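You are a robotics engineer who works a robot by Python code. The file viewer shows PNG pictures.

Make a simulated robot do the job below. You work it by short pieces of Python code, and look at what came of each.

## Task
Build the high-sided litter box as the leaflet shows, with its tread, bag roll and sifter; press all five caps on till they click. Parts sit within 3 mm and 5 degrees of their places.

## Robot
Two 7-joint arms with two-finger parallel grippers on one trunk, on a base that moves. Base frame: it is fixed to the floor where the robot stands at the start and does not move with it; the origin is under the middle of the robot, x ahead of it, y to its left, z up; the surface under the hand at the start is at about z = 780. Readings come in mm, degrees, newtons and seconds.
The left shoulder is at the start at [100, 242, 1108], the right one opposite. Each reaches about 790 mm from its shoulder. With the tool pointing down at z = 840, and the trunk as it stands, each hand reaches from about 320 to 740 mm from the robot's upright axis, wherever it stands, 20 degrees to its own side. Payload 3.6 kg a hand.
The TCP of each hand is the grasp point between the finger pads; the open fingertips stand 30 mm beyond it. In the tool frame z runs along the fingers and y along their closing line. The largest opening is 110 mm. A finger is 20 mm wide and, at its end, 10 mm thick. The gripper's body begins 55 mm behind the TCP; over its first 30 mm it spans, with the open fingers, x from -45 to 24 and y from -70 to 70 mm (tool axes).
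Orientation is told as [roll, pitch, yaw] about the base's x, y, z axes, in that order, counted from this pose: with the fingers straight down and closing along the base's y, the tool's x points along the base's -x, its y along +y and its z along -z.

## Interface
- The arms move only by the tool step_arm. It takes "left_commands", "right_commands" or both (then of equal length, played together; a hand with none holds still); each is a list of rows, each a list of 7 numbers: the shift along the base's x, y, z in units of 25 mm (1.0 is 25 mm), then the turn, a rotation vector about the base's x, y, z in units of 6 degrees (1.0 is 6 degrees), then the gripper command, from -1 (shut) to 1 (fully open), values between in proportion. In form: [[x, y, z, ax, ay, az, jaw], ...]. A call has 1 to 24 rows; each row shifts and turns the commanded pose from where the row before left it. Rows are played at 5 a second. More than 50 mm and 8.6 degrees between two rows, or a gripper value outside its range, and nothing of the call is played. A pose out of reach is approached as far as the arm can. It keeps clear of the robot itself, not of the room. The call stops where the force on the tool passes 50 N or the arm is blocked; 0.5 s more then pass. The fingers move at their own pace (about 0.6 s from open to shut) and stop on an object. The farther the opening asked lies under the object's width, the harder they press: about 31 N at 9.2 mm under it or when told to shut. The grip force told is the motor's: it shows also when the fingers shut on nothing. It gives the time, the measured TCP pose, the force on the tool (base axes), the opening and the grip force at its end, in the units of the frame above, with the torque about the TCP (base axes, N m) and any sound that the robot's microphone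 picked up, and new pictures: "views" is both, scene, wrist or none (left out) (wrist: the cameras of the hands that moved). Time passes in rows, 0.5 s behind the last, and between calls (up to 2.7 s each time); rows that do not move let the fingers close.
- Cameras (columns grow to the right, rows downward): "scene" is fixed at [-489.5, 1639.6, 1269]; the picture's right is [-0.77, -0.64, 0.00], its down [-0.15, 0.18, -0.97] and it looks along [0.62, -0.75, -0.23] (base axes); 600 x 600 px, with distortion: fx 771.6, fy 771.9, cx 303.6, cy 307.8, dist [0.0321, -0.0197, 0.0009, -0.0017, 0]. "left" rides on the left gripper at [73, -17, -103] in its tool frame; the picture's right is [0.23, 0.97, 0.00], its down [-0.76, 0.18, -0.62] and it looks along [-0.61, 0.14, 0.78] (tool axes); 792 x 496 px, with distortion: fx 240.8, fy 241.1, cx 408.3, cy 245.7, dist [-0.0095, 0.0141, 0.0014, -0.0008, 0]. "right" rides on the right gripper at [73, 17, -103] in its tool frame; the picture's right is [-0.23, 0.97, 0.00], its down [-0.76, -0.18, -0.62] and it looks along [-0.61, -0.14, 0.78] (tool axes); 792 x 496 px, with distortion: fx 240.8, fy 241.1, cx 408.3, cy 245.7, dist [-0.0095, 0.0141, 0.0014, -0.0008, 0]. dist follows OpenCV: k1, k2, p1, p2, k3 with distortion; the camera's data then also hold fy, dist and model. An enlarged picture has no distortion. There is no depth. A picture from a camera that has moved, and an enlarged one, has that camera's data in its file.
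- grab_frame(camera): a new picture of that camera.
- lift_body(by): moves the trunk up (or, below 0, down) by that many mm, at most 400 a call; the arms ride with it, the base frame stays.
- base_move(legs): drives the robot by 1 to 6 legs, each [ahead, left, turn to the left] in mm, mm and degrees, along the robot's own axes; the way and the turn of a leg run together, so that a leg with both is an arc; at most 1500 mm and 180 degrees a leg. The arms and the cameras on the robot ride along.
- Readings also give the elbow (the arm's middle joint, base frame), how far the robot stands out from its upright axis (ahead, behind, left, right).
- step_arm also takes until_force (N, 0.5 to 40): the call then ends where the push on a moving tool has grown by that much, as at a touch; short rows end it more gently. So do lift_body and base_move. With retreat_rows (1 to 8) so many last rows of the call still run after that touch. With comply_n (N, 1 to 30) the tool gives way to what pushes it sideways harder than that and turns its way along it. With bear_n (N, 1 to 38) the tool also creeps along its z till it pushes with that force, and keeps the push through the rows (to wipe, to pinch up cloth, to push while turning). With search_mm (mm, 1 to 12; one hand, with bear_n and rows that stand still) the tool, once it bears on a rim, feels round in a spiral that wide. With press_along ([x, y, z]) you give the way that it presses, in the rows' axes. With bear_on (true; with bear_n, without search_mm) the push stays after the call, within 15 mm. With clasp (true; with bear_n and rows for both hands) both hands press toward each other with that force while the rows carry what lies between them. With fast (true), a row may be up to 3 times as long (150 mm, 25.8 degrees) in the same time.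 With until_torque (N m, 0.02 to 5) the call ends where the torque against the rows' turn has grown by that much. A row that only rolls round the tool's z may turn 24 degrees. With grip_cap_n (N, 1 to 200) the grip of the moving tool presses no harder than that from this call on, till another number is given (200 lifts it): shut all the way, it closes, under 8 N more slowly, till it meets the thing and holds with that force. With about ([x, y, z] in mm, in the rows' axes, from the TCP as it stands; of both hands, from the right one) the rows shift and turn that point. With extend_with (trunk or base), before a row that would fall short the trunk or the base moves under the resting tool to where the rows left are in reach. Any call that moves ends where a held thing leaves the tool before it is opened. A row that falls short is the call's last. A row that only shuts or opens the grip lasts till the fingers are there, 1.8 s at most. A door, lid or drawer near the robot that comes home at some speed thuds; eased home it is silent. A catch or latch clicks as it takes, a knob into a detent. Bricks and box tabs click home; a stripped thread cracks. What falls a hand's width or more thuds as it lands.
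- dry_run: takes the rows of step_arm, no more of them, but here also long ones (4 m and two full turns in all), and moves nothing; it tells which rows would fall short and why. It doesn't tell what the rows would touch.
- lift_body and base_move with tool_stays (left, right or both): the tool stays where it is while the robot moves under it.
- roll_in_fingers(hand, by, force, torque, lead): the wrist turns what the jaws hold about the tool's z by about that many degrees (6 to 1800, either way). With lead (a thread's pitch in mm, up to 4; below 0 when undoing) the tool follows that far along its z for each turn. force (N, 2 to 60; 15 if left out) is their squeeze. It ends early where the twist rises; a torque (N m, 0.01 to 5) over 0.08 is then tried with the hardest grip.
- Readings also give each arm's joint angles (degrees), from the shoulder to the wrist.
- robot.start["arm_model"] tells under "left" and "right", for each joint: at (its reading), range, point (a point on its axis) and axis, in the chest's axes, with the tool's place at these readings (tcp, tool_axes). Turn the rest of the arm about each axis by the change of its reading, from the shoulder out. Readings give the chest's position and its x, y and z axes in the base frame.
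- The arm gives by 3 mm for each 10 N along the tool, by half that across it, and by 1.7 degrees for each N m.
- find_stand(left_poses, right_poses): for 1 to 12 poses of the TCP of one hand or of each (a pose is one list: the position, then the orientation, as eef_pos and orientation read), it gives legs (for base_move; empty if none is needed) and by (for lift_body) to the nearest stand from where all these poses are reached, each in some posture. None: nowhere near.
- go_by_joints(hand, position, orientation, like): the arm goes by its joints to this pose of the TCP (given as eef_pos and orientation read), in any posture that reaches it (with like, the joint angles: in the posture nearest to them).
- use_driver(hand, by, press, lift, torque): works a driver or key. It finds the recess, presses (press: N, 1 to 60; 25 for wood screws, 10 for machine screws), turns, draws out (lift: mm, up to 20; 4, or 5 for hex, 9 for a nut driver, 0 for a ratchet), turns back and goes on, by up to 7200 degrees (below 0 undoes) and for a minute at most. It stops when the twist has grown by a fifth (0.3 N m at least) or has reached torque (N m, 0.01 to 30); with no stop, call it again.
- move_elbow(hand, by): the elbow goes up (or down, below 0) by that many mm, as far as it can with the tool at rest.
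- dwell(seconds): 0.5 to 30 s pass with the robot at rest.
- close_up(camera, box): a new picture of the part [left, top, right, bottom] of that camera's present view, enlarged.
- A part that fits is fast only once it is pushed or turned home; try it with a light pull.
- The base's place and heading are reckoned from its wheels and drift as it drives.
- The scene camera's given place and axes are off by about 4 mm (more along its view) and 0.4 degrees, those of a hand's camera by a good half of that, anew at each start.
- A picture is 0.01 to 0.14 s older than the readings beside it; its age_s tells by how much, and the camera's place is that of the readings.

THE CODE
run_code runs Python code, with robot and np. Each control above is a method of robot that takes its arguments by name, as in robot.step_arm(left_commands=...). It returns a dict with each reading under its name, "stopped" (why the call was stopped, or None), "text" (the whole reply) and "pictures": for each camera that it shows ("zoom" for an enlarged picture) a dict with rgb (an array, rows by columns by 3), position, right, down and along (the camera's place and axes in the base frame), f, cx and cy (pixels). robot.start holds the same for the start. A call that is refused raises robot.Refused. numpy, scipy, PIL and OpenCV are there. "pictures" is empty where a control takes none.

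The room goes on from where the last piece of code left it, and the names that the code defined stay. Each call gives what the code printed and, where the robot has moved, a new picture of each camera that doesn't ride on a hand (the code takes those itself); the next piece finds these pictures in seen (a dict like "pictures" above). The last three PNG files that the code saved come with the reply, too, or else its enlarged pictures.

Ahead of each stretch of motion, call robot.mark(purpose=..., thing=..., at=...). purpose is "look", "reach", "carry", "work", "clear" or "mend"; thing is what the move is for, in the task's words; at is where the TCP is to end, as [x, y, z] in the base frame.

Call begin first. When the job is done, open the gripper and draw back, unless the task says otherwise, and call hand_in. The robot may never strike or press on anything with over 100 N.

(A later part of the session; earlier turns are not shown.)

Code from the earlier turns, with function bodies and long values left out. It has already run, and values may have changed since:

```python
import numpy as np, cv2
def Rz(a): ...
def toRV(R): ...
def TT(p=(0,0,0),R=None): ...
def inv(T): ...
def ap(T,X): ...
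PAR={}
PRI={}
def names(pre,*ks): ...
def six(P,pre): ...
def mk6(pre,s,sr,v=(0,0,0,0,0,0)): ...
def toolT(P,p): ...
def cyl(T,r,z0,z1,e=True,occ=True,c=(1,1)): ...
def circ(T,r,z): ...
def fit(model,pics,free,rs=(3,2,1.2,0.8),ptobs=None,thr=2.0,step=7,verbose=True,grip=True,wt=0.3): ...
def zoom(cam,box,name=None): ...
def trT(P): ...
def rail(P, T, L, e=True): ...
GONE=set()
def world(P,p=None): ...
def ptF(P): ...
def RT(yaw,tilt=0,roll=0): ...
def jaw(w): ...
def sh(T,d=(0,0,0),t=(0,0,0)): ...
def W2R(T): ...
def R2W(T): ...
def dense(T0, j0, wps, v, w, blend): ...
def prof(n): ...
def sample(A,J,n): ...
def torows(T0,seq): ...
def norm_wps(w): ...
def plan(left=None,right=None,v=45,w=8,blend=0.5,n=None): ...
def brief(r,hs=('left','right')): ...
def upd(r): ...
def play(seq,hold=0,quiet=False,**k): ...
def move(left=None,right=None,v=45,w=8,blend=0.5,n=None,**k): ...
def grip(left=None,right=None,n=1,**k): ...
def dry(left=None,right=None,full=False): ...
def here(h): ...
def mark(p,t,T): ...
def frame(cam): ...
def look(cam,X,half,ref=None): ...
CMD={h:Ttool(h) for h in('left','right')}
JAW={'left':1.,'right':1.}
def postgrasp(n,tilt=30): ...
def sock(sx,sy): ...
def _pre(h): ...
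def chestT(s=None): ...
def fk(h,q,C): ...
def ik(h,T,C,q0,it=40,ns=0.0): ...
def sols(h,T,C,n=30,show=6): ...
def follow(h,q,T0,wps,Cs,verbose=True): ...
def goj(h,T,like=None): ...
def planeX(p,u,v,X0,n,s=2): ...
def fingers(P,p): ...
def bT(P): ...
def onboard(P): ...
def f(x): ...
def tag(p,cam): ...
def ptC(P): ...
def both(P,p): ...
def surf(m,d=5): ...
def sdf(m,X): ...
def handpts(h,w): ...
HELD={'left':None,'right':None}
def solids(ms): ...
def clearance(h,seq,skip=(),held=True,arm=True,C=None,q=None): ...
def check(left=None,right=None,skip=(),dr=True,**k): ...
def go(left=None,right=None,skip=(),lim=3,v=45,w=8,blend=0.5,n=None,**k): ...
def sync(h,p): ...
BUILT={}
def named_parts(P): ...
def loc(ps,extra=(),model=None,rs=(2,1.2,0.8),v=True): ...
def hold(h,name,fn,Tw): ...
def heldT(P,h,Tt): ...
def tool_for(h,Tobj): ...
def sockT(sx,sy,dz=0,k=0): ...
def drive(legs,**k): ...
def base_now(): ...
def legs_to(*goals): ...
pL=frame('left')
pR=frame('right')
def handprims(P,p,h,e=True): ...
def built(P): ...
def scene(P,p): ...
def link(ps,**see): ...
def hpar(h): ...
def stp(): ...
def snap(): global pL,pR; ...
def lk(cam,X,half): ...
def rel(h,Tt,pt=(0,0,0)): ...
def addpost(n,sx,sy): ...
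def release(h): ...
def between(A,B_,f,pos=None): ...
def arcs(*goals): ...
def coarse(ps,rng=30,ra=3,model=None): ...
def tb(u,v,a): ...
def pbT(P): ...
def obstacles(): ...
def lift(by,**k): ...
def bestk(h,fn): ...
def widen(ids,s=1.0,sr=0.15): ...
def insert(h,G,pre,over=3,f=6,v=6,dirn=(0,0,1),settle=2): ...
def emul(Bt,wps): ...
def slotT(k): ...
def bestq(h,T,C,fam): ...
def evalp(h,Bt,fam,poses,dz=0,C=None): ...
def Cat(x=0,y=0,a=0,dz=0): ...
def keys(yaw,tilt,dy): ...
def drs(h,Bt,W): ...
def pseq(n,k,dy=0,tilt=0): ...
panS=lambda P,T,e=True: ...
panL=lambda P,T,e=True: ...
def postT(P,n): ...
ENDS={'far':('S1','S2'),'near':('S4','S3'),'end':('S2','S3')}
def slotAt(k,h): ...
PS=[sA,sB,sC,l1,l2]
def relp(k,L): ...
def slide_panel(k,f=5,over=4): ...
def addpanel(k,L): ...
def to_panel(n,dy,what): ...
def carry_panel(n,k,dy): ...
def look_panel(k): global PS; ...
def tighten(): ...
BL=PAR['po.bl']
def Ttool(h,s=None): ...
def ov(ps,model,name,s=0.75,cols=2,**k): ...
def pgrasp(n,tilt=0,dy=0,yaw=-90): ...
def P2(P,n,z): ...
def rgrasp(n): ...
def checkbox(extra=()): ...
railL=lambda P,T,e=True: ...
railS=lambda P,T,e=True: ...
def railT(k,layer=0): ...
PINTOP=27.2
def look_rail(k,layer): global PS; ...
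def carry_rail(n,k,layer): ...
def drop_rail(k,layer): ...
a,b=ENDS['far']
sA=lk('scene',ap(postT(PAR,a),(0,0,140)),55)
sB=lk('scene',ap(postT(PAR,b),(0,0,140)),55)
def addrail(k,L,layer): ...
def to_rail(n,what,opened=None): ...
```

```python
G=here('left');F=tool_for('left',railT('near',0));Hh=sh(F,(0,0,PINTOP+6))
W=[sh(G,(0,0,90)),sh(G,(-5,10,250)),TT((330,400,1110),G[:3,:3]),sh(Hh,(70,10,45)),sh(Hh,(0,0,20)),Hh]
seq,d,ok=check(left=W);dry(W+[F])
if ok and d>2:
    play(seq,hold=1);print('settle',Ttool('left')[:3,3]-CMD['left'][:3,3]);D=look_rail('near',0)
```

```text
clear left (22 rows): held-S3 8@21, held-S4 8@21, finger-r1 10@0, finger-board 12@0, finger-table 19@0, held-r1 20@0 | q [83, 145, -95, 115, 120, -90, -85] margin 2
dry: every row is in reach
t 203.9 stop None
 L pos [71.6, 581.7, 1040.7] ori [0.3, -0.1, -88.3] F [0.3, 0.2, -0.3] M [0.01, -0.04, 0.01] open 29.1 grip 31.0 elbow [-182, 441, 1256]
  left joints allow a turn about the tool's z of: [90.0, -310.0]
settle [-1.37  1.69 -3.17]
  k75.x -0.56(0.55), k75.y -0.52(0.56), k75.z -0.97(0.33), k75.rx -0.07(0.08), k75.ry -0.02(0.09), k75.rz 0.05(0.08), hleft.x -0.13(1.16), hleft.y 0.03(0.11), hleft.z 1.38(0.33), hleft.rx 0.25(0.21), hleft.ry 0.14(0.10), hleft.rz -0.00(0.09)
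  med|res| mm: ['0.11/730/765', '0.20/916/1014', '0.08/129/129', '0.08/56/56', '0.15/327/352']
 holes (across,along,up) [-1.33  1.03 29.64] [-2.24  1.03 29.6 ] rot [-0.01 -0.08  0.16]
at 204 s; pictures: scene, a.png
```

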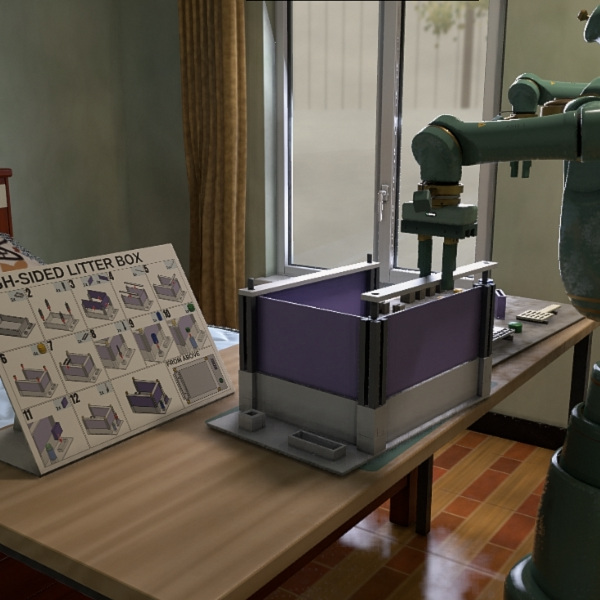

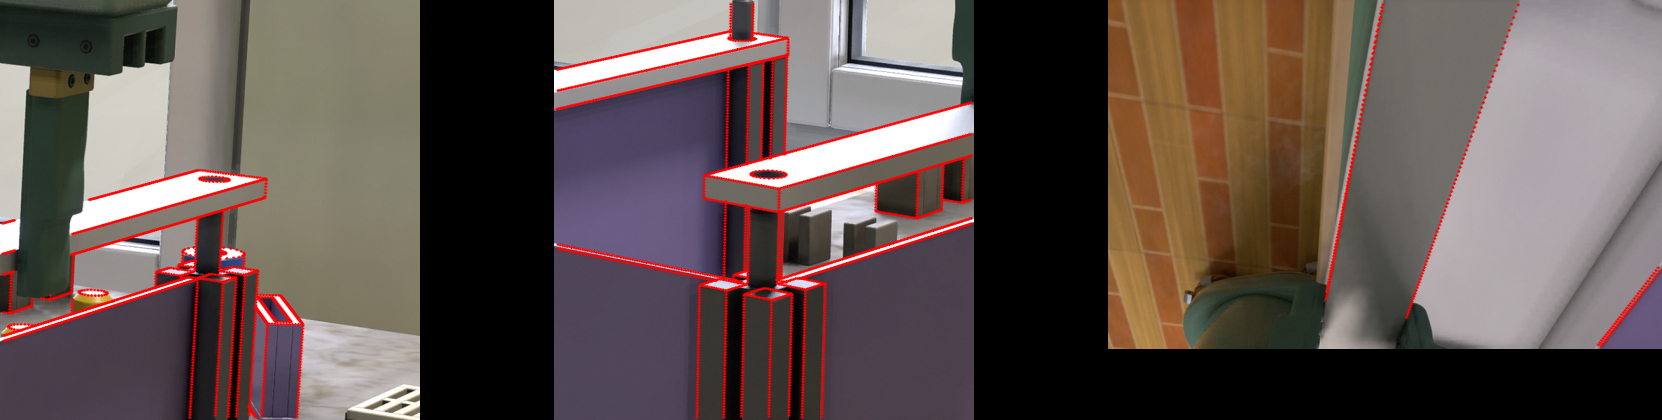

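```python
F=tool_for('left',railT('near',0));r=insert('left',F,PINTOP+2.5,over=3,f=4,v=5)
snap();a,b=ENDS['near'];sA=lk('scene',ap(postT(PAR,a),(0,0,140)),55);sB=lk('scene',ap(postT(PAR,b),(0,0,140)),55);ov([sA,sB],None,'a.png',0.6)
```

```text
(left off its aim by 2.8 mm 0.1 deg; aim reset)
t 206.6 stop stopped in row 10 (left hand): the force on the tool changed by as much as was asked; the commanded pose now lies on the row's line, as far along as the tool got
 L pos [74.6, 579.3, 1010.5] ori [0.3, -0.1, -88.3] F [0.0, -0.3, -0.4] M [-0.02, 0.0, 0.0] open 29.1 grip 31.0 elbow [-179, 443, 1239]
  left joints allow a turn about the tool's z of: [90.0, -310.0] | stopped in row 10 (left hand): the force on the tool changed by as much as was asked; the commanded pose now lies on the row's line, as far along as the tool got
 left to go [ 0.5 -0.  -0.2]
at 207 s; pictures: scene, a.png
```

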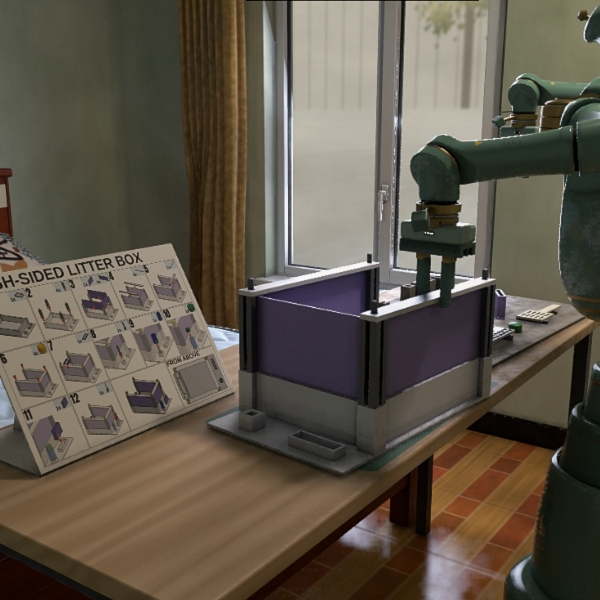

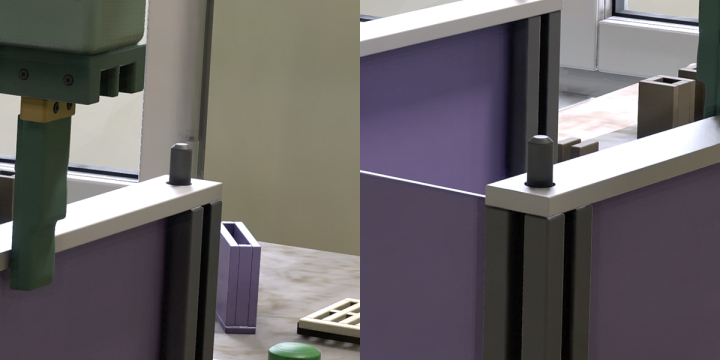

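```python
release('left');addrail('near','L',0)
L_=here('left');G=rgrasp('r1')
mark('clear','top rail',sh(L_,(0,0,80)));grip(left=46,n=1,quiet=True);mark('reach','short top rail',G)
go(left=[(TT((L_[0,3]+5,L_[1,3],1075),L_[:3,:3]),46),TT((230,520,1095),L_[:3,:3]),TT((350,300,1070),G[:3,:3]),sh(G,(0,30,150)),(sh(G,(0,0,60)),44)],skip=['Rnear','Wnear'],lim=5,hold=1)
print('settle',Ttool('left')[:3,3]-CMD['left'][:3,3])
snap();widen([pL['pid']]);l1=zoom('left',[100,0,600,260]);link([l1],left=pL,right=pR);loc([l1,pL],names('r1'),scene,rs=(3,2,1.2,0.8))
D=carry_rail('r1','end',1)
```

```text
clear left (18 rows): finger-S1 45@8, finger-r1 48@17, finger-Rfar 54@8 | q [47, 45, -67, 114, 91, -111, 19] margin 2
t 211.2 stop None
 L pos [351.5, 127.0, 879.4] ori [-0.2, 0.1, -86.3] F [-0.7, 0.6, -0.2] M [0.01, 0.0, 0.0] open 44.2 grip 0.3 elbow [243, 393, 1102]
  left joints allow a turn about the tool's z of: [190.0, -150.0]
settle [ 0.34 -0.51 -0.72]
  k80.x 0.46(0.51), k80.y -0.81(0.29), k80.z 0.44(0.51), k80.rx 0.04(0.14), k80.ry 0.04(0.13), k80.rz -0.02(0.10), r1.x 373.37(0.26), r1.y 119.96(0.93), r1.a 1.07(0.13)
  med|res| mm: ['0.07/273/364', '0.20/185/241']
 clear left (3 rows): finger-board 4@2, finger-table 11@2, finger-td 42@2, arm-Rfar 57@2 | q [46, 44, -75, 107, 81, -96, 12] margin 32
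t 212.2 stop None
 L pos [348.2, 130.6, 821.6] ori [0.2, -0.1, -86.3] F [-0.1, -0.4, -0.3] M [0.01, -0.01, 0.0] open 37.5 grip 0.1 elbow [227, 386, 1079]
  left joints allow a turn about the tool's z of: [180.0, -160.0]
t 213.0 stop None
 L pos [348.3, 130.7, 822.1] ori [0.2, -0.1, -86.3] F [-0.6, 0.0, 0.1] M [-0.03, -0.03, -0.01] open 29.2 grip 31.4 elbow [227, 386, 1079]
  left joints allow a turn about the tool's z of: [180.0, -160.0]
 grasp err [-1.87 -0.1   0.99]
 clear left (22 rows): held-S3 8@21, held-S2 8@21, finger-board 12@0, held-board 16@0, finger-table 20@0, held-table 23@0 | q [91, 107, -93, 55, 127, -103, -11] margin 9
t 218.0 stop None
 L pos [194.3, 746.7, 1049.6] ori [0.4, -0.2, 1.5] F [-0.2, -0.3, -0.1] M [-0.01, 0.01, -0.01] open 29.2 grip 31.3 elbow [9, 525, 1262]
  left joints allow a turn about the tool's z of: [170.0, -190.0]
  k84.x 0.00(0.52), k84.y 0.98(0.30), k84.z -0.72(0.32), k84.rx 0.04(0.06), k84.ry 0.14(0.08), k84.rz -0.10(0.05), hleft.x -4.13(0.55), hleft.y -0.16(0.13), hleft.z -0.23(0.34), hleft.rx 0.03(0.20), hleft.ry -0.02(0.08), hleft.rz -0.07(0.09)
  med|res| mm: ['0.16/519/609', '0.18/1026/1111', '0.06/161/161', '0.12/409/412', '0.05/107/107']
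 holes (across,along,up) [-1.59 -4.08 27.61] [-1.2  -4.08 27.33] rot [-0.06 -0.21 -0.09]
at 218 s; pictures: scene, a.png
```

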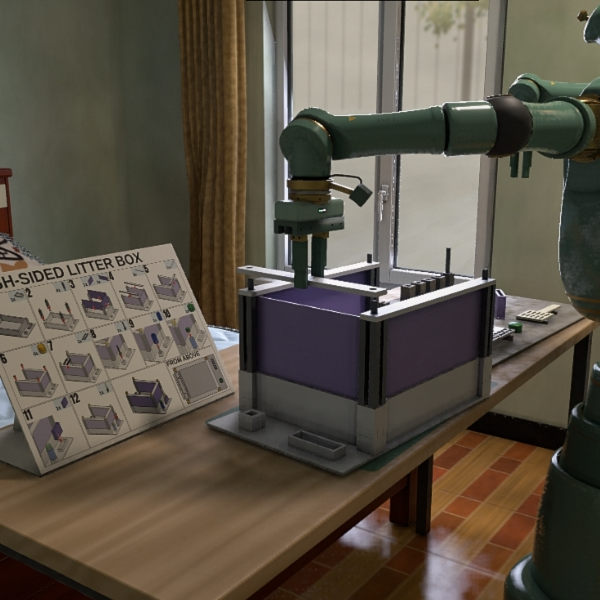

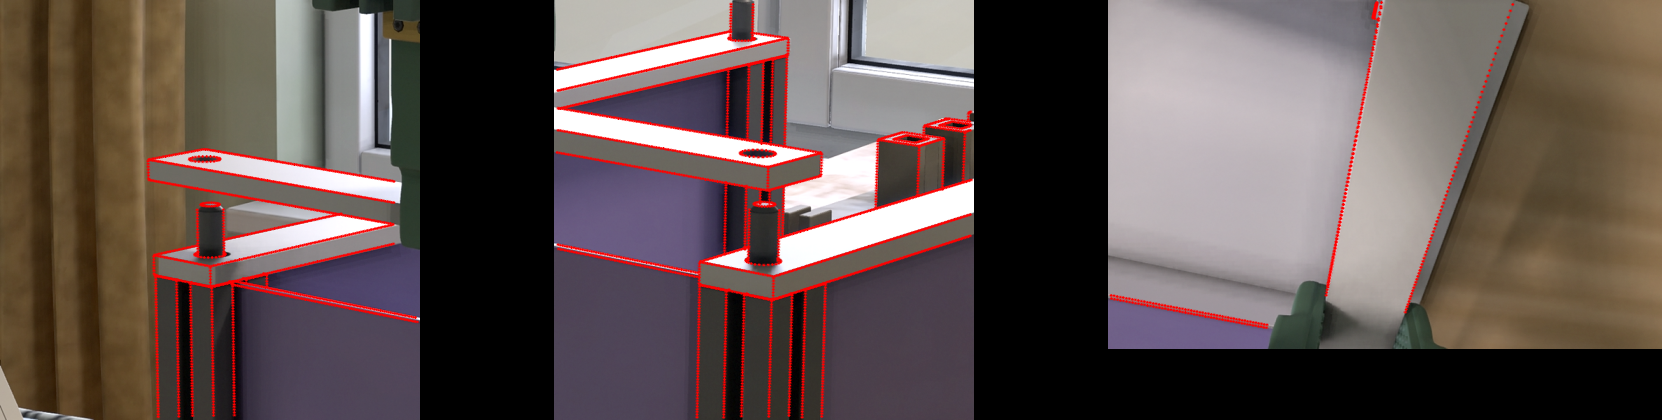

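```python
F=tool_for('left',railT('end',1));r=insert('left',F,PINTOP-8+4,over=3,f=4,v=4,settle=3)
snap();a,b=ENDS['end'];sA=lk('scene',ap(postT(PAR,a),(0,0,140)),55);sB=lk('scene',ap(postT(PAR,b),(0,0,140)),55);ov([sA,sB],None,'a.png',0.6)
```

```text
(left off its aim by 1.4 mm 0.2 deg; aim reset)
t 220.9 stop stopped in row 11 (left hand): the force on the tool changed by as much as was asked; the commanded pose now lies on the row's line, as far along as the tool got
 L pos [190.8, 747.9, 1024.5] ori [0.1, 0.0, 1.5] F [0.2, -0.3, -0.7] M [0.01, 0.01, 0.02] open 29.2 grip 31.1 elbow [11, 524, 1252]
  left joints allow a turn about the tool's z of: [160.0, -200.0] | stopped in row 11 (left hand): the force on the tool changed by as much as was asked; the commanded pose now lies on the row's line, as far along as the tool got
 left to go [ 0.3  0.2 -1.7]
at 221 s; pictures: scene, a.png
```

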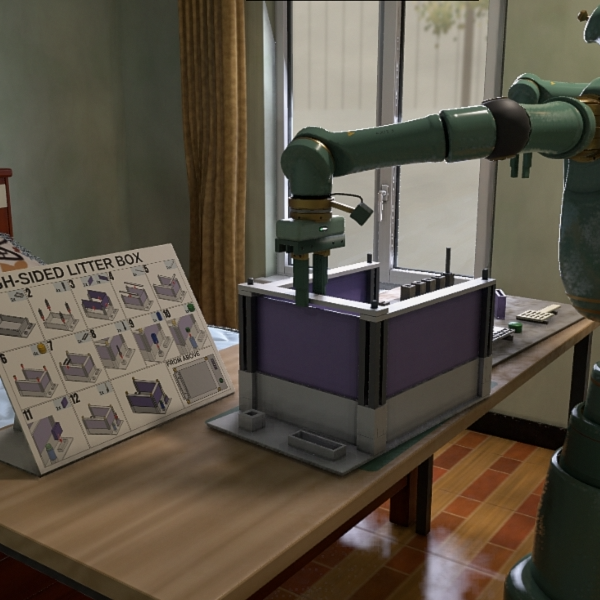

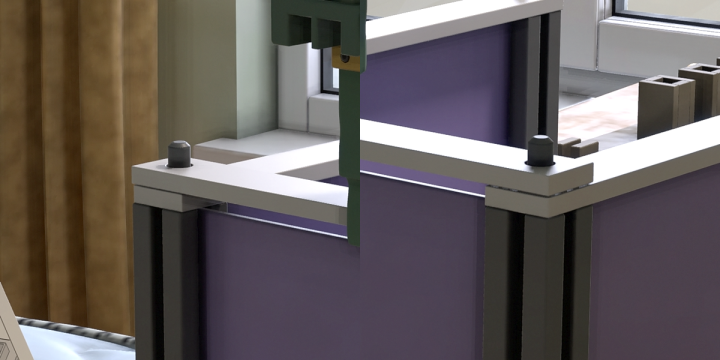

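```python
release('left');addrail('end','S',1)
def capgrasp(c,yaw,tilt,low=3.0,dx=2.0):
    t=np.radians(tilt);x=30*np.sin(t)-10*np.cos(t)+dx;z=30*np.cos(t)+10*np.sin(t)+low
    if tilt<18: x=min(x+0,30*np.sin(t))+0;x=30*np.sin(t)-4
    return TT(np.array(c,float)+Rz(yaw)@[-x,0,z],RT(yaw,tilt))
def capT(n): return TT((PAR[n+'.x'],PAR[n+'.y'],PAR['zt' if n=='cC' else 'zb']))
L_=here('left');G=capgrasp(capT('cA')[:3,3],-38,30)
mark('clear','short top rail',sh(L_,(0,0,80)));grip(left=46,n=1,quiet=True);mark('reach','yellow cap',G)
Pg=sh(G,(0,0,25),(0,0,-40))
seq,d,ok=check(left=[(sh(L_,(0,0,70)),46),TT((380,330,1090),between(L_,G,.6)[:3,:3]),sh(Pg,(-30,50,80)),(Pg,48)],skip=['Rend','Wend'])
dry([Pg,G])
if ok and d>5:
    play(seq,hold=1);print('settle',Ttool('left')[:3,3]-CMD['left'][:3,3])
    snap();widen([pL['pid']]);l1=lk('left',capT('cA')[:3,3]+[0,0,13],45);loc([l1,pL],names('cA'),scene,rs=(4,2,1.2,0.8));ov([l1,pL],scene,'a.png',0.7)
```

```text
clear left (25 rows): finger-S1 43@10, finger-cA 44@24, finger-Rfar 60@11 | q [64, 13, -85, 81, 58, -72, 68] margin 9
dry: every row is in reach
t 227.7 stop None
 L pos [477.6, -105.6, 881.7] ori [0.0, -29.8, -35.3] F [0.3, -0.5, 0.4] M [-0.01, 0.01, -0.02] open 47.2 grip 0.1 elbow [316, 217, 1110]
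  left joints allow a turn about the tool's z of: [270.0, -140.0]
settle [1.31 0.5  0.25]
  k90.x 0.67(0.29), k90.y 0.81(0.36), k90.z -1.38(0.28), k90.rx -0.02(0.12), k90.ry 0.03(0.11), k90.rz -0.07(0.08), cA.x 512.66(0.34), cA.y -139.51(0.29)
  med|res| mm: ['0.11/169/170', '0.26/274/287']
at 228 s; pictures: scene, a.png
```

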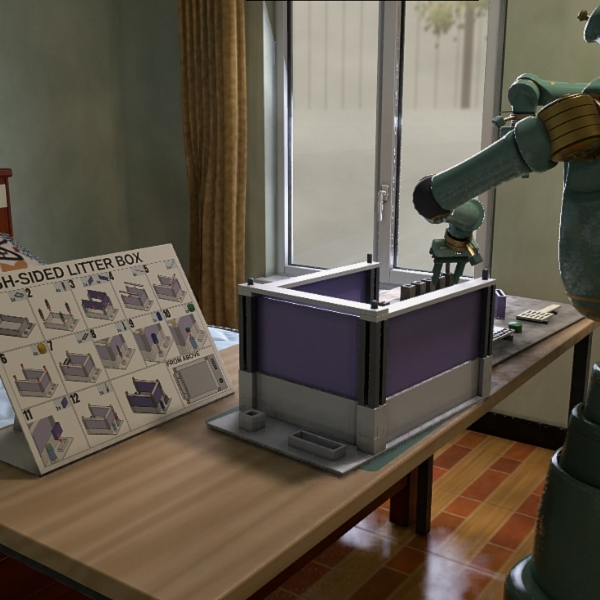

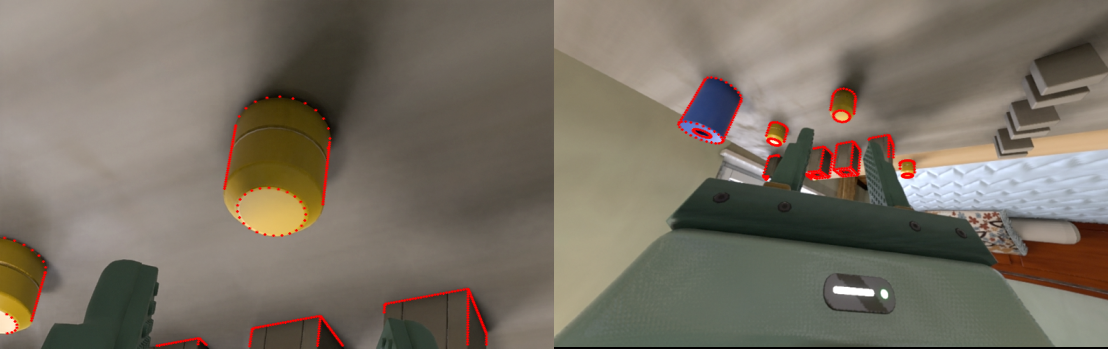

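```python
def cap(P,T,e=True,k='ca'):
    r=P[k+'.r'];h=P[k+'.h'];c=P[k+'.c']
    return [cyl(T,r,0,h-c,e,c=(1,0)),cyl(T,r-c,h-c,h,False)]+([circ(T,r-c,h)] if e else [])
def P_(h): return pL if h=='left' else pR
def hz(h,box):
    p=zoom(h,box);link([p],left=pL,right=pR);return p
def hold_meas(h,name,fn,Tfn,free,half=30,c=(0,0,13),rs=(3,1.5,0.8)):
    snap();p=P_(h);widen([p['pid']]);z1=lk(h,ap(Tfn(),c),half);cm=CMD[h].copy()
    fit(scene,[z1,p],names(p['pid'])+list(free),rs=rs,step=7);Tt=toolT(PAR,p);CMD[h]=cm
    X=inv(Tt)@Tfn();print(' in hand',X[:3,3],'tool err',Tt[:3,3]-here(h)[:3,3])
    HELD[h]=(name,fn,X);GONE.add(name);mk6('h'+h,0.5,0.7);return z1
def pin(n): return ap(postT(PAR,n),(0,0,BL+PINTOP))
def upright_tool(h,pos,yaw):
    X=six(PAR,'h'+h)@HELD[h][2];T=TT(pos)@inv(X);d=-T[:3,0]+T[:3,2];y0=np.degrees(np.arctan2(T[1,1],T[0,1]))-90
    return TT(pos,Rz(yaw-y0))@inv(X)
G=capgrasp(capT('cA')[:3,3],-38,30)
go(left=[sh(G,(0,0,8),(0,0,-15)),(G,40)],skip=('cA',),v=25,lim=1.5)
r=grip(left=0,n=2);assert 22<r['left_opening']<28
z1=hold_meas('left','cA',cap,lambda:capT('cA'),names('cA'))
Hh=upright_tool('left',pin('S2')+[0,0,9],35)
mark('carry','yellow cap',sh(Hh,(0,0,-20)))
go(left=[sh(G,(0,0,70)),sh(G,(-30,60,200)),TT((420,330,1110),between(G,Hh,.5)[:3,:3]),sh(Hh,(0,-40,45)),sh(Hh,(0,0,15)),Hh],lim=2,hold=1)
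def look_cap(h,n,target=None,use_scene=True):
    global PS
    t=pin(n) if target is None else target
    snap();p=P_(h);widen([p['pid']]);z1=lk(h,t+[0,0,5],35);z2=hz(h,[0,0,420,260]);z3=hz(h,[380,0,792,260]);PS=[z1,z2,z3]
    if use_scene: PS.append(lk('scene',t+[0,0,0],50))
    fit(scene,PS,names(p['pid']),rs=(3,2),verbose=False,step=9)
    fit(scene,PS,names(p['pid'])+hpar(h),rs=(1.5,0.8,0.5),step=7);sync(h,p)
    T=heldT(PAR,h,here(h));print(' cap off',T[:3,3]-t,'axis',T[:3,2]);ov([z1]+PS[3:],scene,'a.png',0.7)
look_cap('left','S2')
```

```text
clear left (3 rows): finger-board 3@2, finger-table 10@2, body-ho 44@2, finger-rack 51@2 | q [62, 6, -89, 64, 54, -58, 60] margin 29
t 228.7 stop None
 L pos [492.2, -119.0, 822.3] ori [-0.2, -30.1, -35.4] F [0.4, -0.5, -0.2] M [0.01, 0.0, -0.01] open 40.5 grip 0.0 elbow [301, 187, 1092]
  left joints allow a turn about the tool's z of: [260.0, -140.0]
t 229.5 stop None
 L pos [492.4, -118.8, 821.9] ori [-0.2, -30.1, -35.4] F [-0.1, 0.2, 0.1] M [0.0, -0.01, -0.01] open 25.0 grip 31.2 elbow [302, 183, 1090]
  left joints allow a turn about the tool's z of: [260.0, -140.0]
  k93.x 1.78(0.20), k93.y 0.67(0.30), k93.z 0.60(0.23), k93.rx 0.02(0.11), k93.ry 0.03(0.10), k93.rz -0.10(0.09), cA.x 512.74(0.42), cA.y -140.78(0.37)
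  med|res| mm: ['0.12/110/110', '0.24/233/245']
 in hand [ 9.22  0.27 34.11] tool err [-0.58 -0.87  0.16]
 clear left (26 rows): held-S2 11@25, held-board 11@0, finger-board 15@0, finger-S2 16@25, held-table 19@0, held-Rend 20@25 | q [83, 109, -91, 73, 108, -58, 26] margin 7
t 235.8 stop None
 L pos [312.5, 747.1, 1058.0] ori [-0.2, -30.3, 38.0] F [-0.1, 0.4, -0.2] M [0.0, -0.03, -0.02] open 25.0 grip 31.2 elbow [-2, 522, 1250]
  left joints allow a turn about the tool's z of: [200.0, -150.0]
  k96.x 2.57(0.10), k96.y 1.02(0.11), k96.z -1.03(0.27), k96.rx -0.12(0.08), k96.ry 0.09(0.08), k96.rz -0.03(0.05), hleft.x 0.22(0.25), hleft.y -0.10(0.24), hleft.z -0.35(0.27), hleft.rx 0.04(0.53), hleft.ry 0.24(0.52), hleft.rz 0.01(0.66)
  med|res| mm: ['0.09/302/340', '0.11/465/504', '0.12/656/710', '0.21/676/730']
 cap off [-1.59 -0.34  9.78] axis [0. 0. 1.]
at 236 s; pictures: scene, a.png
```

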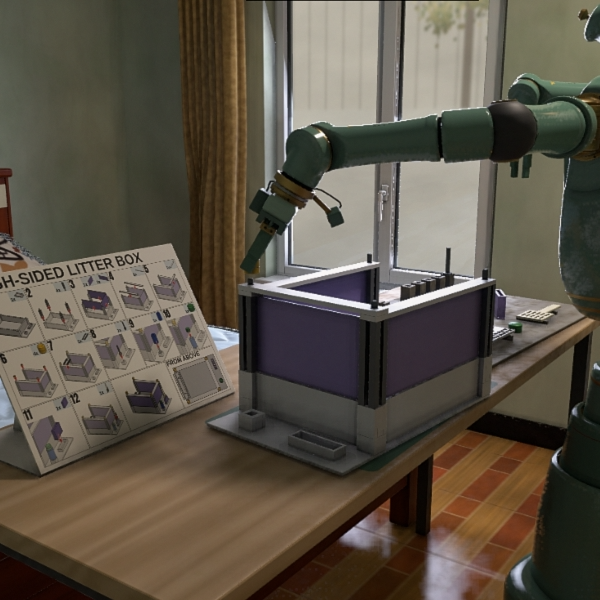

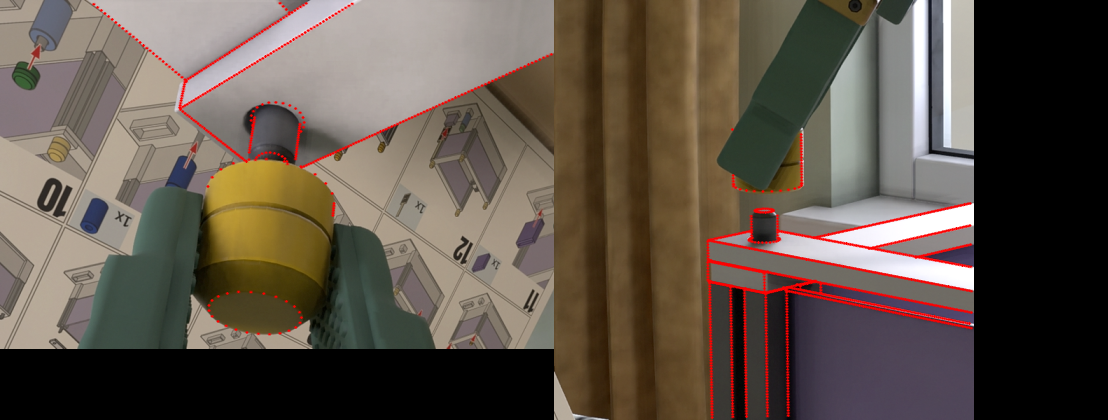

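```python
def cap_depth(h,t):
    Tt=R2W(Ttool(h))@six(PAR,P_(h)['pid']);T=heldT(PAR,h,Tt);return T[:3,3]-t
def seat_cap(h,t,deep=13):
    T=heldT(PAR,h,here(h));G=sh(here(h),t-T[:3,3]+[0,0,-deep+2])
    r=insert(h,G,deep+1.5,over=2,f=4,v=3,settle=2);print(' cap vs pin top',cap_depth(h,t));return r
mark('work','yellow cap',sh(Hh,(0,0,-20)))
r=seat_cap('left',pin('S2'))
```

```text
(left off its aim by 12.8 mm 0.1 deg; aim reset)
t 237.7 stop stopped in row 7 (left hand): the force on the tool changed by as much as was asked; the commanded pose now lies on the row's line, as far along as the tool got
 L pos [314.1, 743.4, 1049.9] ori [-0.2, -30.3, 38.0] F [0.0, 0.2, 0.1] M [0.03, -0.01, 0.0] open 25.0 grip 31.4 elbow [1, 523, 1252]
  left joints allow a turn about the tool's z of: [200.0, -150.0] | stopped in row 7 (left hand): the force on the tool changed by as much as was asked; the commanded pose now lies on the row's line, as far along as the tool got
 left to go [ 1.7 -1.8 10.6]
 cap vs pin top [-1.21 -2.5  -0.87]
at 238 s; pictures: scene
```

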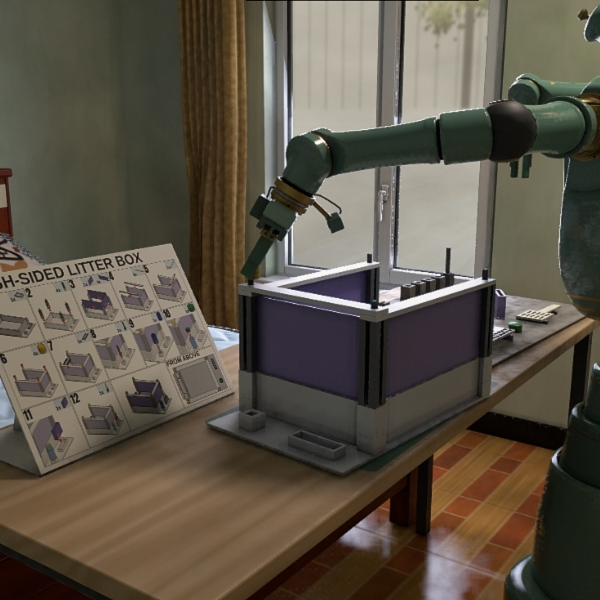

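```python
look_cap('left','S2')
```

```text
k97.x 1.41(0.10), k97.y 0.02(0.10), k97.z -1.19(0.26), k97.rx -0.06(0.07), k97.ry 0.02(0.07), k97.rz -0.05(0.05), hleft.x 0.26(0.25), hleft.y -0.11(0.24), hleft.z -0.45(0.27), hleft.rx 0.00(0.54), hleft.ry 0.30(0.53), hleft.rz 0.04(0.66)
  med|res| mm: ['0.09/270/287', '0.09/468/493', '0.11/693/744', '0.24/636/706']
 cap off [ 0.07 -2.85 -0.07] axis [ 0. -0.  1.]
at 238 s; pictures: a.png
```

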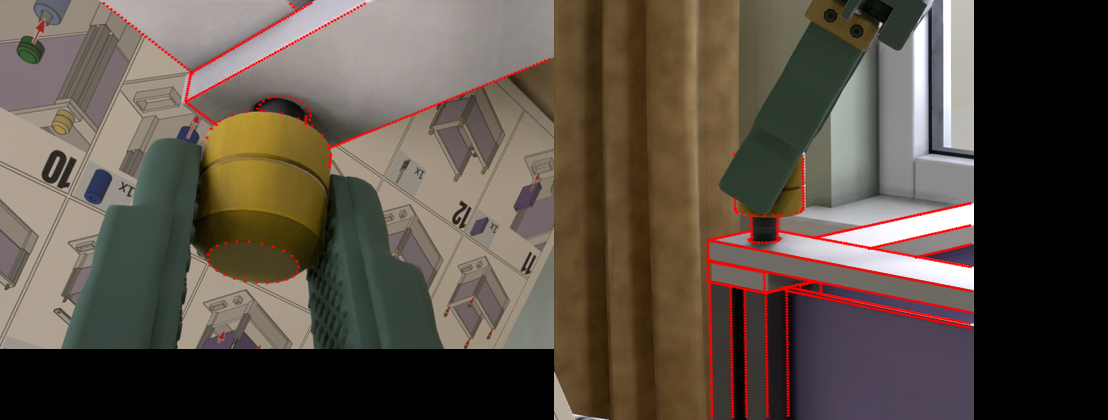

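```python
def seat_cap(h,t,deep=13,pre=1.5):
    T=heldT(PAR,h,here(h));G=sh(here(h),t-T[:3,3]+[0,0,-deep+2])
    r=insert(h,G,deep-2+pre,over=2,f=4,v=2.5,settle=2);print(' cap vs pin top',cap_depth(h,t));return r
r=seat_cap('left',pin('S2'),pre=1.8)
```

```text
(left off its aim by 10.3 mm 0.2 deg; aim reset)
t 239.6 stop stopped in row 7 (left hand): the force on the tool changed by as much as was asked; the commanded pose now lies on the row's line, as far along as the tool got
 L pos [312.3, 746.5, 1048.3] ori [-0.3, -30.3, 38.0] F [0.4, -0.4, 1.1] M [0.01, 0.02, 0.01] open 25.0 grip 30.7 elbow [0, 523, 1252]
  left joints allow a turn about the tool's z of: [200.0, -150.0] | stopped in row 7 (left hand): the force on the tool changed by as much as was asked; the commanded pose now lies on the row's line, as far along as the tool got
 left to go [-1.   1.3  8.2]
 cap vs pin top [-2.41  0.14 -2.52]
at 240 s; pictures: scene
```

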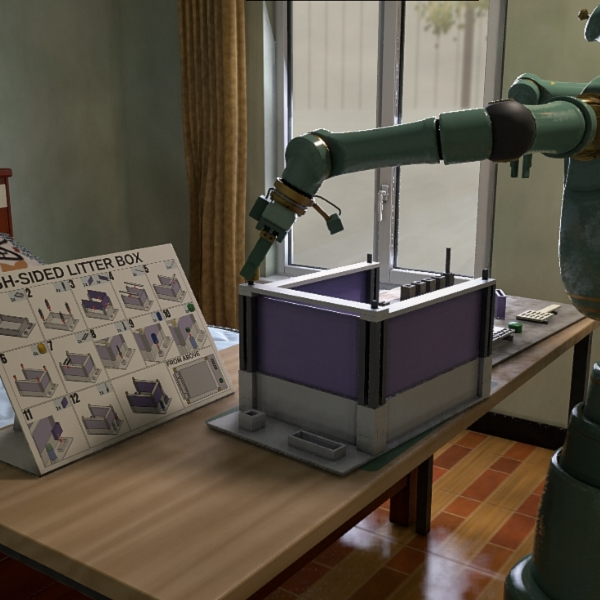

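```python
look_cap('left','S2')
print(here('left')); print(HELD['left'][2]); print(PAR['hleft'+'x'] if 'hleftx' in PAR else names('hleft'))
import os; print(os.listdir('.')[:80])
```

```text
k99.x -0.18(0.11), k99.y -1.35(0.10), k99.z -1.09(0.28), k99.rx -0.14(0.07), k99.ry -0.01(0.07), k99.rz 0.06(0.05), hleft.x 0.14(0.27), hleft.y -0.11(0.24), hleft.z -0.20(0.34), hleft.rx -0.03(0.54), hleft.ry 0.18(0.55), hleft.rz 0.06(0.66)
  med|res| mm: ['0.08/251/269', '0.09/483/511', '0.13/690/733', '0.28/624/704']
 cap off [-0.27  0.1  -1.93] axis [ 0. -0.  1.]
[[  -0.7    -0.58    0.41  365.59]
 [  -0.5     0.82    0.29  735.18]
 [  -0.5    -0.     -0.86 1048.12]
 [   0.      0.      0.      1.  ]]
[[-0.68  0.53 -0.5   9.22]
 [ 0.62  0.79 -0.    0.27]
 [ 0.39 -0.31 -0.87 34.11]
 [ 0.    0.    0.    1.  ]]
['hleft.x', 'hleft.y', 'hleft.z', 'hleft.rx', 'hleft.ry', 'hleft.rz']
['now.json', '.link', 'r.png', 'lib3.py', 'leaf.png', '.new', 'a.png', 'lib4.py', '.mark', 'c.png', '.shown', 'l.png', 'lib.py', 'lib2.py', 'printed.txt', 'pics', 'b.png']
at 240 s; pictures: a.png
```

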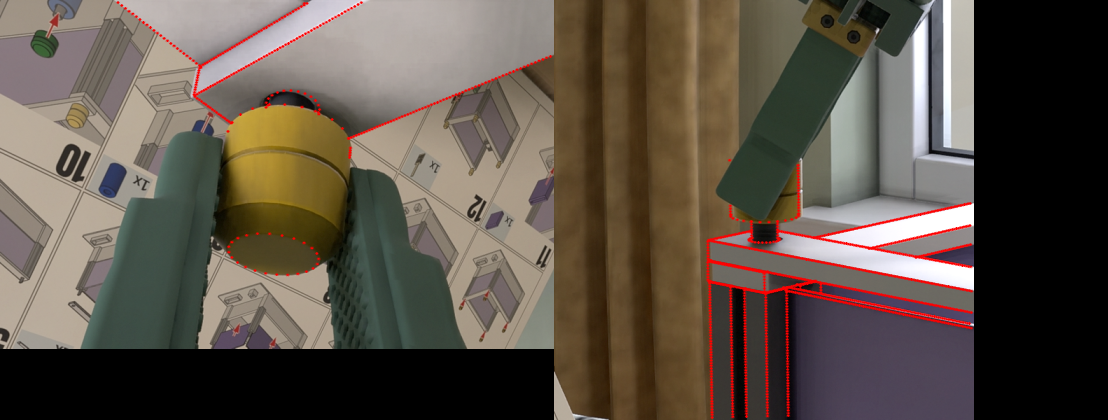

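```python
def comp(h,F):
    z=here(h)[:3,2];f=np.array([0,0,-F],float);return 0.3*(f@z)*z+0.15*(f-(f@z)*z)
def press(h,depth,F=25,f=30,v=2.0):
    T0=here(h);c=comp(h,F);pts=[np.zeros(3),c*0.6,c*0.6+[0,0,-depth],c+[0,0,-depth]];seq=[]
    for a,b in zip(pts[:-1],pts[1:]):
        n=max(1,int(np.ceil(np.linalg.norm(b-a)/v)))
        seq+=[(W2R(sh(T0,a+(b-a)*k/n)),JAW[h]) for k in range(1,n+1)]
    return play({h:seq},until_force=f)
mark('work','yellow cap',sh(here('left'),[0,0,-9]))
r=press('left',9,F=28,f=30)
print(r['text'])
```

```text
t 242.1 stop None
 L pos [313.5, 745.6, 1039.6] ori [0.0, -30.8, 38.0] F [-0.7, 2.2, 20.1] M [0.15, 0.07, 0.03] open 25.0 grip 31.4 elbow [5, 526, 1253]
  left joints allow a turn about the tool's z of: [200.0, -150.0] | heard: snap
t: 242.1
left_eef_pos: [313.5, 745.6, 1039.6]
left_orientation: [0.0, -30.8, 38.0]
left_contact_force: [-0.7, 2.2, 20.1]
left_wrist_torque: [0.15, 0.07, 0.03]
left_opening: 25.0
left_finger_force: 31.4
left_joint angles: [95.1, 108.6, -100.9, 72.0, 103.1, -57.5, 26.6]
left_elbow: [4.6, 525.7, 1253.4]
right_eef_pos: [398.4, -318.0, 1151.7]
right_orientation: [0.0, 0.3, -97.7]
right_contact_force: [0.2, 0.3, -0.1]
right_wrist_torque: [0.02, 0.01, 0.01]
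right_opening: 24.2
right_finger_force: 0.0
right_joint angles: [111.3, 45.7, -96.7, 98.3, -115.6, 113.9, -75.0]
right_elbow: [177.1, -498.3, 1319.3]
left joints allow a turn about the tool's z of: [200.0, -150.0]
trunk travel left (down, up): [-372.0, 391.0]
robot x, y, heading: [-45.3, -25.3, -7.5]
stands out: [536.0, 304.0, 841.0, 516.0]
chest position: [-14.5, -26.5, 1257.7]
chest axes: [[0.9873, -0.1307, -0.0899], [0.1314, 0.9913, 0.002], [0.0889, -0.0137, 0.9959]]
heard: snap
at 242 s; pictures: scene
```

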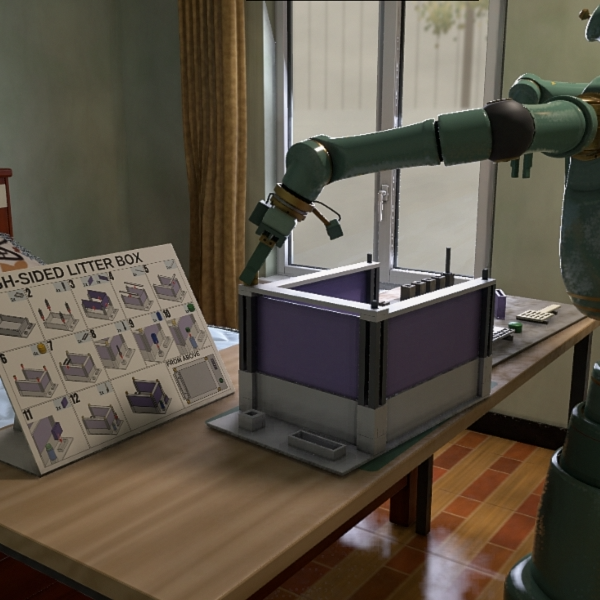

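```python
cm=CMD['left'].copy()
look_cap('left','S2')
print(here('left')[:3,3],cm[:3,3])
```

```text
k101.x -0.01(0.10), k101.y -0.02(0.10), k101.z -1.27(0.26), k101.rx -0.07(0.07), k101.ry 0.06(0.06), k101.rz -0.10(0.05), hleft.x 0.15(0.25), hleft.y -0.11(0.24), hleft.z -0.43(0.28), hleft.rx 0.01(0.55), hleft.ry 0.35(0.53), hleft.rz 0.03(0.66)
  med|res| mm: ['0.09/237/244', '0.11/498/518', '0.13/722/757', '0.24/607/676']
 cap off [ 0.56  0.28 -9.63] axis [-0.   -0.01  1.  ]
[ 366.33  735.24 1040.16] [ 314.74  747.05 1031.79]
at 242 s; pictures: a.png
```

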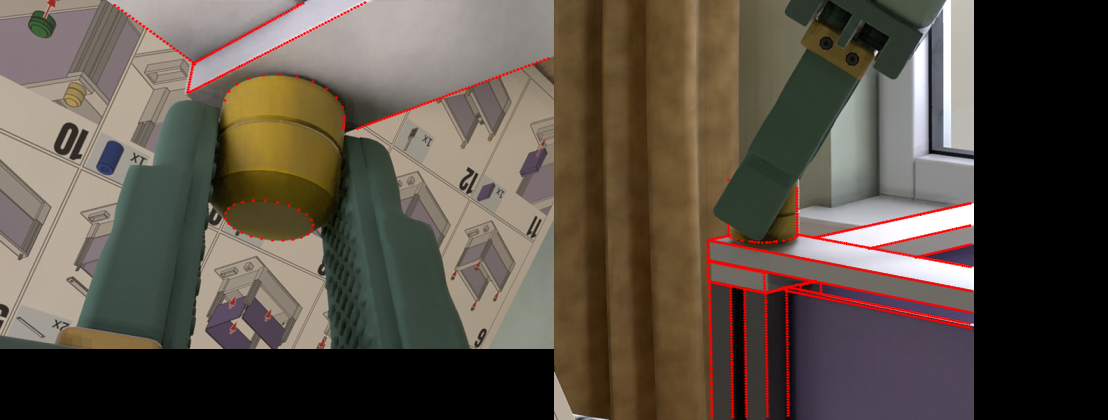

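```python
CMD['left']=cm
T0=here('left');c=comp('left',30)
seq=[(W2R(sh(T0,-c*k/3)),JAW['left']) for k in (1,2,3)]+[(W2R(sh(T0,-c+[0,0,1.5])),JAW['left'])]*3
r=play({'left':seq})
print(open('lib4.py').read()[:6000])
```

```text
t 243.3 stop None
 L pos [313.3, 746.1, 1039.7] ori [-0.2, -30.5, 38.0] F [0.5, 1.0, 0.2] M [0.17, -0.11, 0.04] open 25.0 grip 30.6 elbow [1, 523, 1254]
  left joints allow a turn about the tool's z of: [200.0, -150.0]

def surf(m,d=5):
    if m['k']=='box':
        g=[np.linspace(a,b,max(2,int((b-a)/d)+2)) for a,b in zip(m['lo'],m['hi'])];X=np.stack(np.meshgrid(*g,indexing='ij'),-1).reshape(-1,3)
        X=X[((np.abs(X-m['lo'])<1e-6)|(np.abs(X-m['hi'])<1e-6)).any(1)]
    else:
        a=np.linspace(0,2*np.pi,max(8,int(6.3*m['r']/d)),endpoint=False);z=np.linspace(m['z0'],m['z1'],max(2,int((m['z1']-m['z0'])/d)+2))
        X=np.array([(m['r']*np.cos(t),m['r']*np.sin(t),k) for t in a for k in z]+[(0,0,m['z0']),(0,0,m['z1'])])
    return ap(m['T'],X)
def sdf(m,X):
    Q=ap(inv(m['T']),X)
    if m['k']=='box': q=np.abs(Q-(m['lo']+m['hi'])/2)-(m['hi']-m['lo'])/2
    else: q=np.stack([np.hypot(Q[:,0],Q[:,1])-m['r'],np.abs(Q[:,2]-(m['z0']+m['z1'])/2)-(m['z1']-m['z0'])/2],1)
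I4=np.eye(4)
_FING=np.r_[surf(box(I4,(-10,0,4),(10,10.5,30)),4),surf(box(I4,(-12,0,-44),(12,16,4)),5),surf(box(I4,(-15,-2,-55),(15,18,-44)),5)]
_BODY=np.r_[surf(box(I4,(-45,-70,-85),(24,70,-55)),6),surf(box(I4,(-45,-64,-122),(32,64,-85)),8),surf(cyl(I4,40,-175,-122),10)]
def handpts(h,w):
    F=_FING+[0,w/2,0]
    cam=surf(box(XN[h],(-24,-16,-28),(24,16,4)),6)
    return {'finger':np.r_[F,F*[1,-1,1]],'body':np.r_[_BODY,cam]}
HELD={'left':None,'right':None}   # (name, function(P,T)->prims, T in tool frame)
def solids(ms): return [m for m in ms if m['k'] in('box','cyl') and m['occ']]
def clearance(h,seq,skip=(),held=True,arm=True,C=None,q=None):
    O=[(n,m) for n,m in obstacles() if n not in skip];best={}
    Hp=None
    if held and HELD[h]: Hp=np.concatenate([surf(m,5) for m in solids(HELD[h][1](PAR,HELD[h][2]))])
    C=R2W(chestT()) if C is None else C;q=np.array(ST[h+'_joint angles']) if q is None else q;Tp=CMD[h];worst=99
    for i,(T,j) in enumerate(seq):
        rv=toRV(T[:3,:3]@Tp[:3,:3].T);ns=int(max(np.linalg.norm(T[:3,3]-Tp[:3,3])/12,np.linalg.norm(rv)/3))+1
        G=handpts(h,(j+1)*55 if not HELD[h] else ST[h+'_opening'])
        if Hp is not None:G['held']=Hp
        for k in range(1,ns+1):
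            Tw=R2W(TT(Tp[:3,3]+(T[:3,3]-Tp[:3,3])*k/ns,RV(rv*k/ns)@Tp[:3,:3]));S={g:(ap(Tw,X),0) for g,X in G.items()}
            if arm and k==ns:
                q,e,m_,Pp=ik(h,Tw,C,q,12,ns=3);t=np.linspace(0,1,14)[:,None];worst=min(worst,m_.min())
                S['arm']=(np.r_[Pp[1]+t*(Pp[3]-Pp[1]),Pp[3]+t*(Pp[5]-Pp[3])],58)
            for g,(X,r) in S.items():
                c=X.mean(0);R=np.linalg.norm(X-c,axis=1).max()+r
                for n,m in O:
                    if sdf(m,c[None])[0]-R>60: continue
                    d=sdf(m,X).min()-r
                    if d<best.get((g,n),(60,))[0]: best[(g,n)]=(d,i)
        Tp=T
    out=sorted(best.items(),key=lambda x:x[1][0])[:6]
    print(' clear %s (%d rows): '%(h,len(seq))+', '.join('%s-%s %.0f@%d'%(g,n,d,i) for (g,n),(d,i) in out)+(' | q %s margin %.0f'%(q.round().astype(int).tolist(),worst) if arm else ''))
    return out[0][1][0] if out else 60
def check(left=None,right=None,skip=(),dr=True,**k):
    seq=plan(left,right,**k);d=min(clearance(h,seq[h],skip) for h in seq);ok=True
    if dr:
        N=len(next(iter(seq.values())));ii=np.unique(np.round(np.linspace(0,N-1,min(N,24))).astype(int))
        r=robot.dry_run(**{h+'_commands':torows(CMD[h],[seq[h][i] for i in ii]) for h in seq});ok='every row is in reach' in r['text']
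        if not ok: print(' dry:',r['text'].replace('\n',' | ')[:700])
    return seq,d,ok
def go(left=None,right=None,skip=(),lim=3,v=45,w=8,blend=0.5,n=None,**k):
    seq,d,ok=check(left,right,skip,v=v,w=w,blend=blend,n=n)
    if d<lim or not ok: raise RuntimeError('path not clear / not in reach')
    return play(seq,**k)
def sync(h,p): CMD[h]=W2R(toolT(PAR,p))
at 243 s; pictures: scene
```

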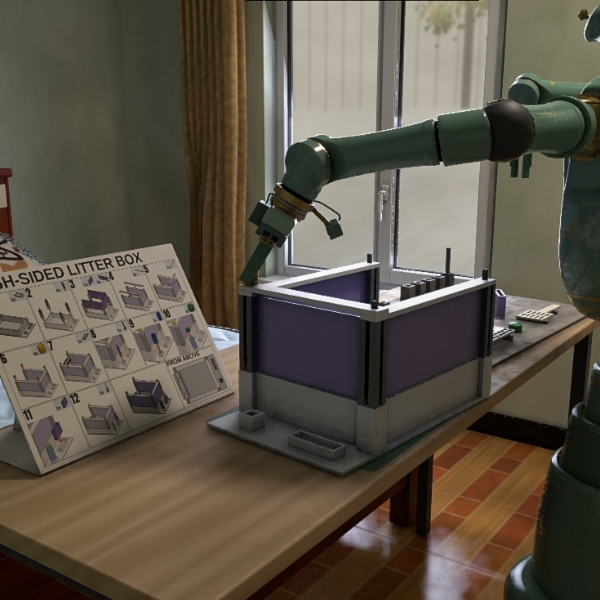

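```python
T0=here('left')
seq=[(W2R(sh(T0,[0,0,1.5])),JAW['left'])]*3
r=play({'left':seq})
snap();z=lk('scene',pin('S2')+[0,0,-60],110);ov([z],scene,'a.png',0.7)
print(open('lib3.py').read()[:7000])
```

```text
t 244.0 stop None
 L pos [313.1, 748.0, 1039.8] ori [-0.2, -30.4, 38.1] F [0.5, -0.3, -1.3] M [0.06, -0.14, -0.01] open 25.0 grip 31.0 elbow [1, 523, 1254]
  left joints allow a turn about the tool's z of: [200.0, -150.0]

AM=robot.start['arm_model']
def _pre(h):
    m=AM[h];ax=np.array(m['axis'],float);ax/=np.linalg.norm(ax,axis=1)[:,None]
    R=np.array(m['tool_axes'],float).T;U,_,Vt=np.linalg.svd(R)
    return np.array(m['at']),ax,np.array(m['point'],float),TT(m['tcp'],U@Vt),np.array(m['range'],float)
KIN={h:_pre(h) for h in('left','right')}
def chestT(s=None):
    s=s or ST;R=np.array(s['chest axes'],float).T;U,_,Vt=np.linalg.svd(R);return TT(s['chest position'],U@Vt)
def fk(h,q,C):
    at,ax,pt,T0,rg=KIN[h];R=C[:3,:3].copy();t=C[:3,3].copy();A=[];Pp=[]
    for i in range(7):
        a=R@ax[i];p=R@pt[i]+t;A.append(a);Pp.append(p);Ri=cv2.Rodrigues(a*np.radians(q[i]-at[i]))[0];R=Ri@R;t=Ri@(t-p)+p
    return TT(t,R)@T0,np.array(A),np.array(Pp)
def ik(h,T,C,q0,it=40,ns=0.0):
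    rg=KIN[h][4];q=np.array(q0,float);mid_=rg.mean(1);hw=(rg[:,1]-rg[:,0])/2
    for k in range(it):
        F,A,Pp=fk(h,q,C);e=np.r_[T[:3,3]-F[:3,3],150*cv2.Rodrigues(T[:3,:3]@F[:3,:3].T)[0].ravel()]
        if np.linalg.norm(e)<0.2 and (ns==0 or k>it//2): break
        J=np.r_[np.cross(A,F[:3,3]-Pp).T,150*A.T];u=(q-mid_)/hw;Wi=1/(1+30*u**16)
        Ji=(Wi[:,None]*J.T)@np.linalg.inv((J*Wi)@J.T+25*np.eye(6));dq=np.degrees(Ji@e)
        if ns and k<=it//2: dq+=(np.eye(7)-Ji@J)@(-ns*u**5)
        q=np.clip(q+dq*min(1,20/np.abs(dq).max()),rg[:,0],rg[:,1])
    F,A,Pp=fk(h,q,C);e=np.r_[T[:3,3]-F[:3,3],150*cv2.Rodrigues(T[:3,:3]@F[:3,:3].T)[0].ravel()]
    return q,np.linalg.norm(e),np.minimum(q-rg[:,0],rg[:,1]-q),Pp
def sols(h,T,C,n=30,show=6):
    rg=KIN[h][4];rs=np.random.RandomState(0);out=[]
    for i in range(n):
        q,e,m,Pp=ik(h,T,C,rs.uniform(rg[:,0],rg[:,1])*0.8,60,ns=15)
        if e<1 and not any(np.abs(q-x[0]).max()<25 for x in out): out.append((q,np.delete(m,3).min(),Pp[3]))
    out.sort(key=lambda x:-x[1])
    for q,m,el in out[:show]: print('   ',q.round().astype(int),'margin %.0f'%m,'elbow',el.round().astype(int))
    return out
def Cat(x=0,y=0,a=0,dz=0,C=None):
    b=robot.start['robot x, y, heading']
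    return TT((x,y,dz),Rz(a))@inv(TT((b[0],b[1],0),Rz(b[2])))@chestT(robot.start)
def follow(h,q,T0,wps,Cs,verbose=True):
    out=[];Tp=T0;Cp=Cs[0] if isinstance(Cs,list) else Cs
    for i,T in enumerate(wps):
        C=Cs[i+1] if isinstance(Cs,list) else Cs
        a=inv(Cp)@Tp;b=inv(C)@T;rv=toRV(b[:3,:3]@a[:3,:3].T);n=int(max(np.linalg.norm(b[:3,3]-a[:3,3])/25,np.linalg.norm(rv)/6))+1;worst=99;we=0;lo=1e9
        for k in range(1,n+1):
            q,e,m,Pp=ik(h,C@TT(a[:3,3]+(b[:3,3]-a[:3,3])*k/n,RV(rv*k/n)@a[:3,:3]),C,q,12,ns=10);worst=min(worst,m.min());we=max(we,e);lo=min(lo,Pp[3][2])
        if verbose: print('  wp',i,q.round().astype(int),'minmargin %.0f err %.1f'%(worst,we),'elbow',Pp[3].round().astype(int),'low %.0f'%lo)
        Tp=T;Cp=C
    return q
at 244 s; pictures: scene, a.png
```

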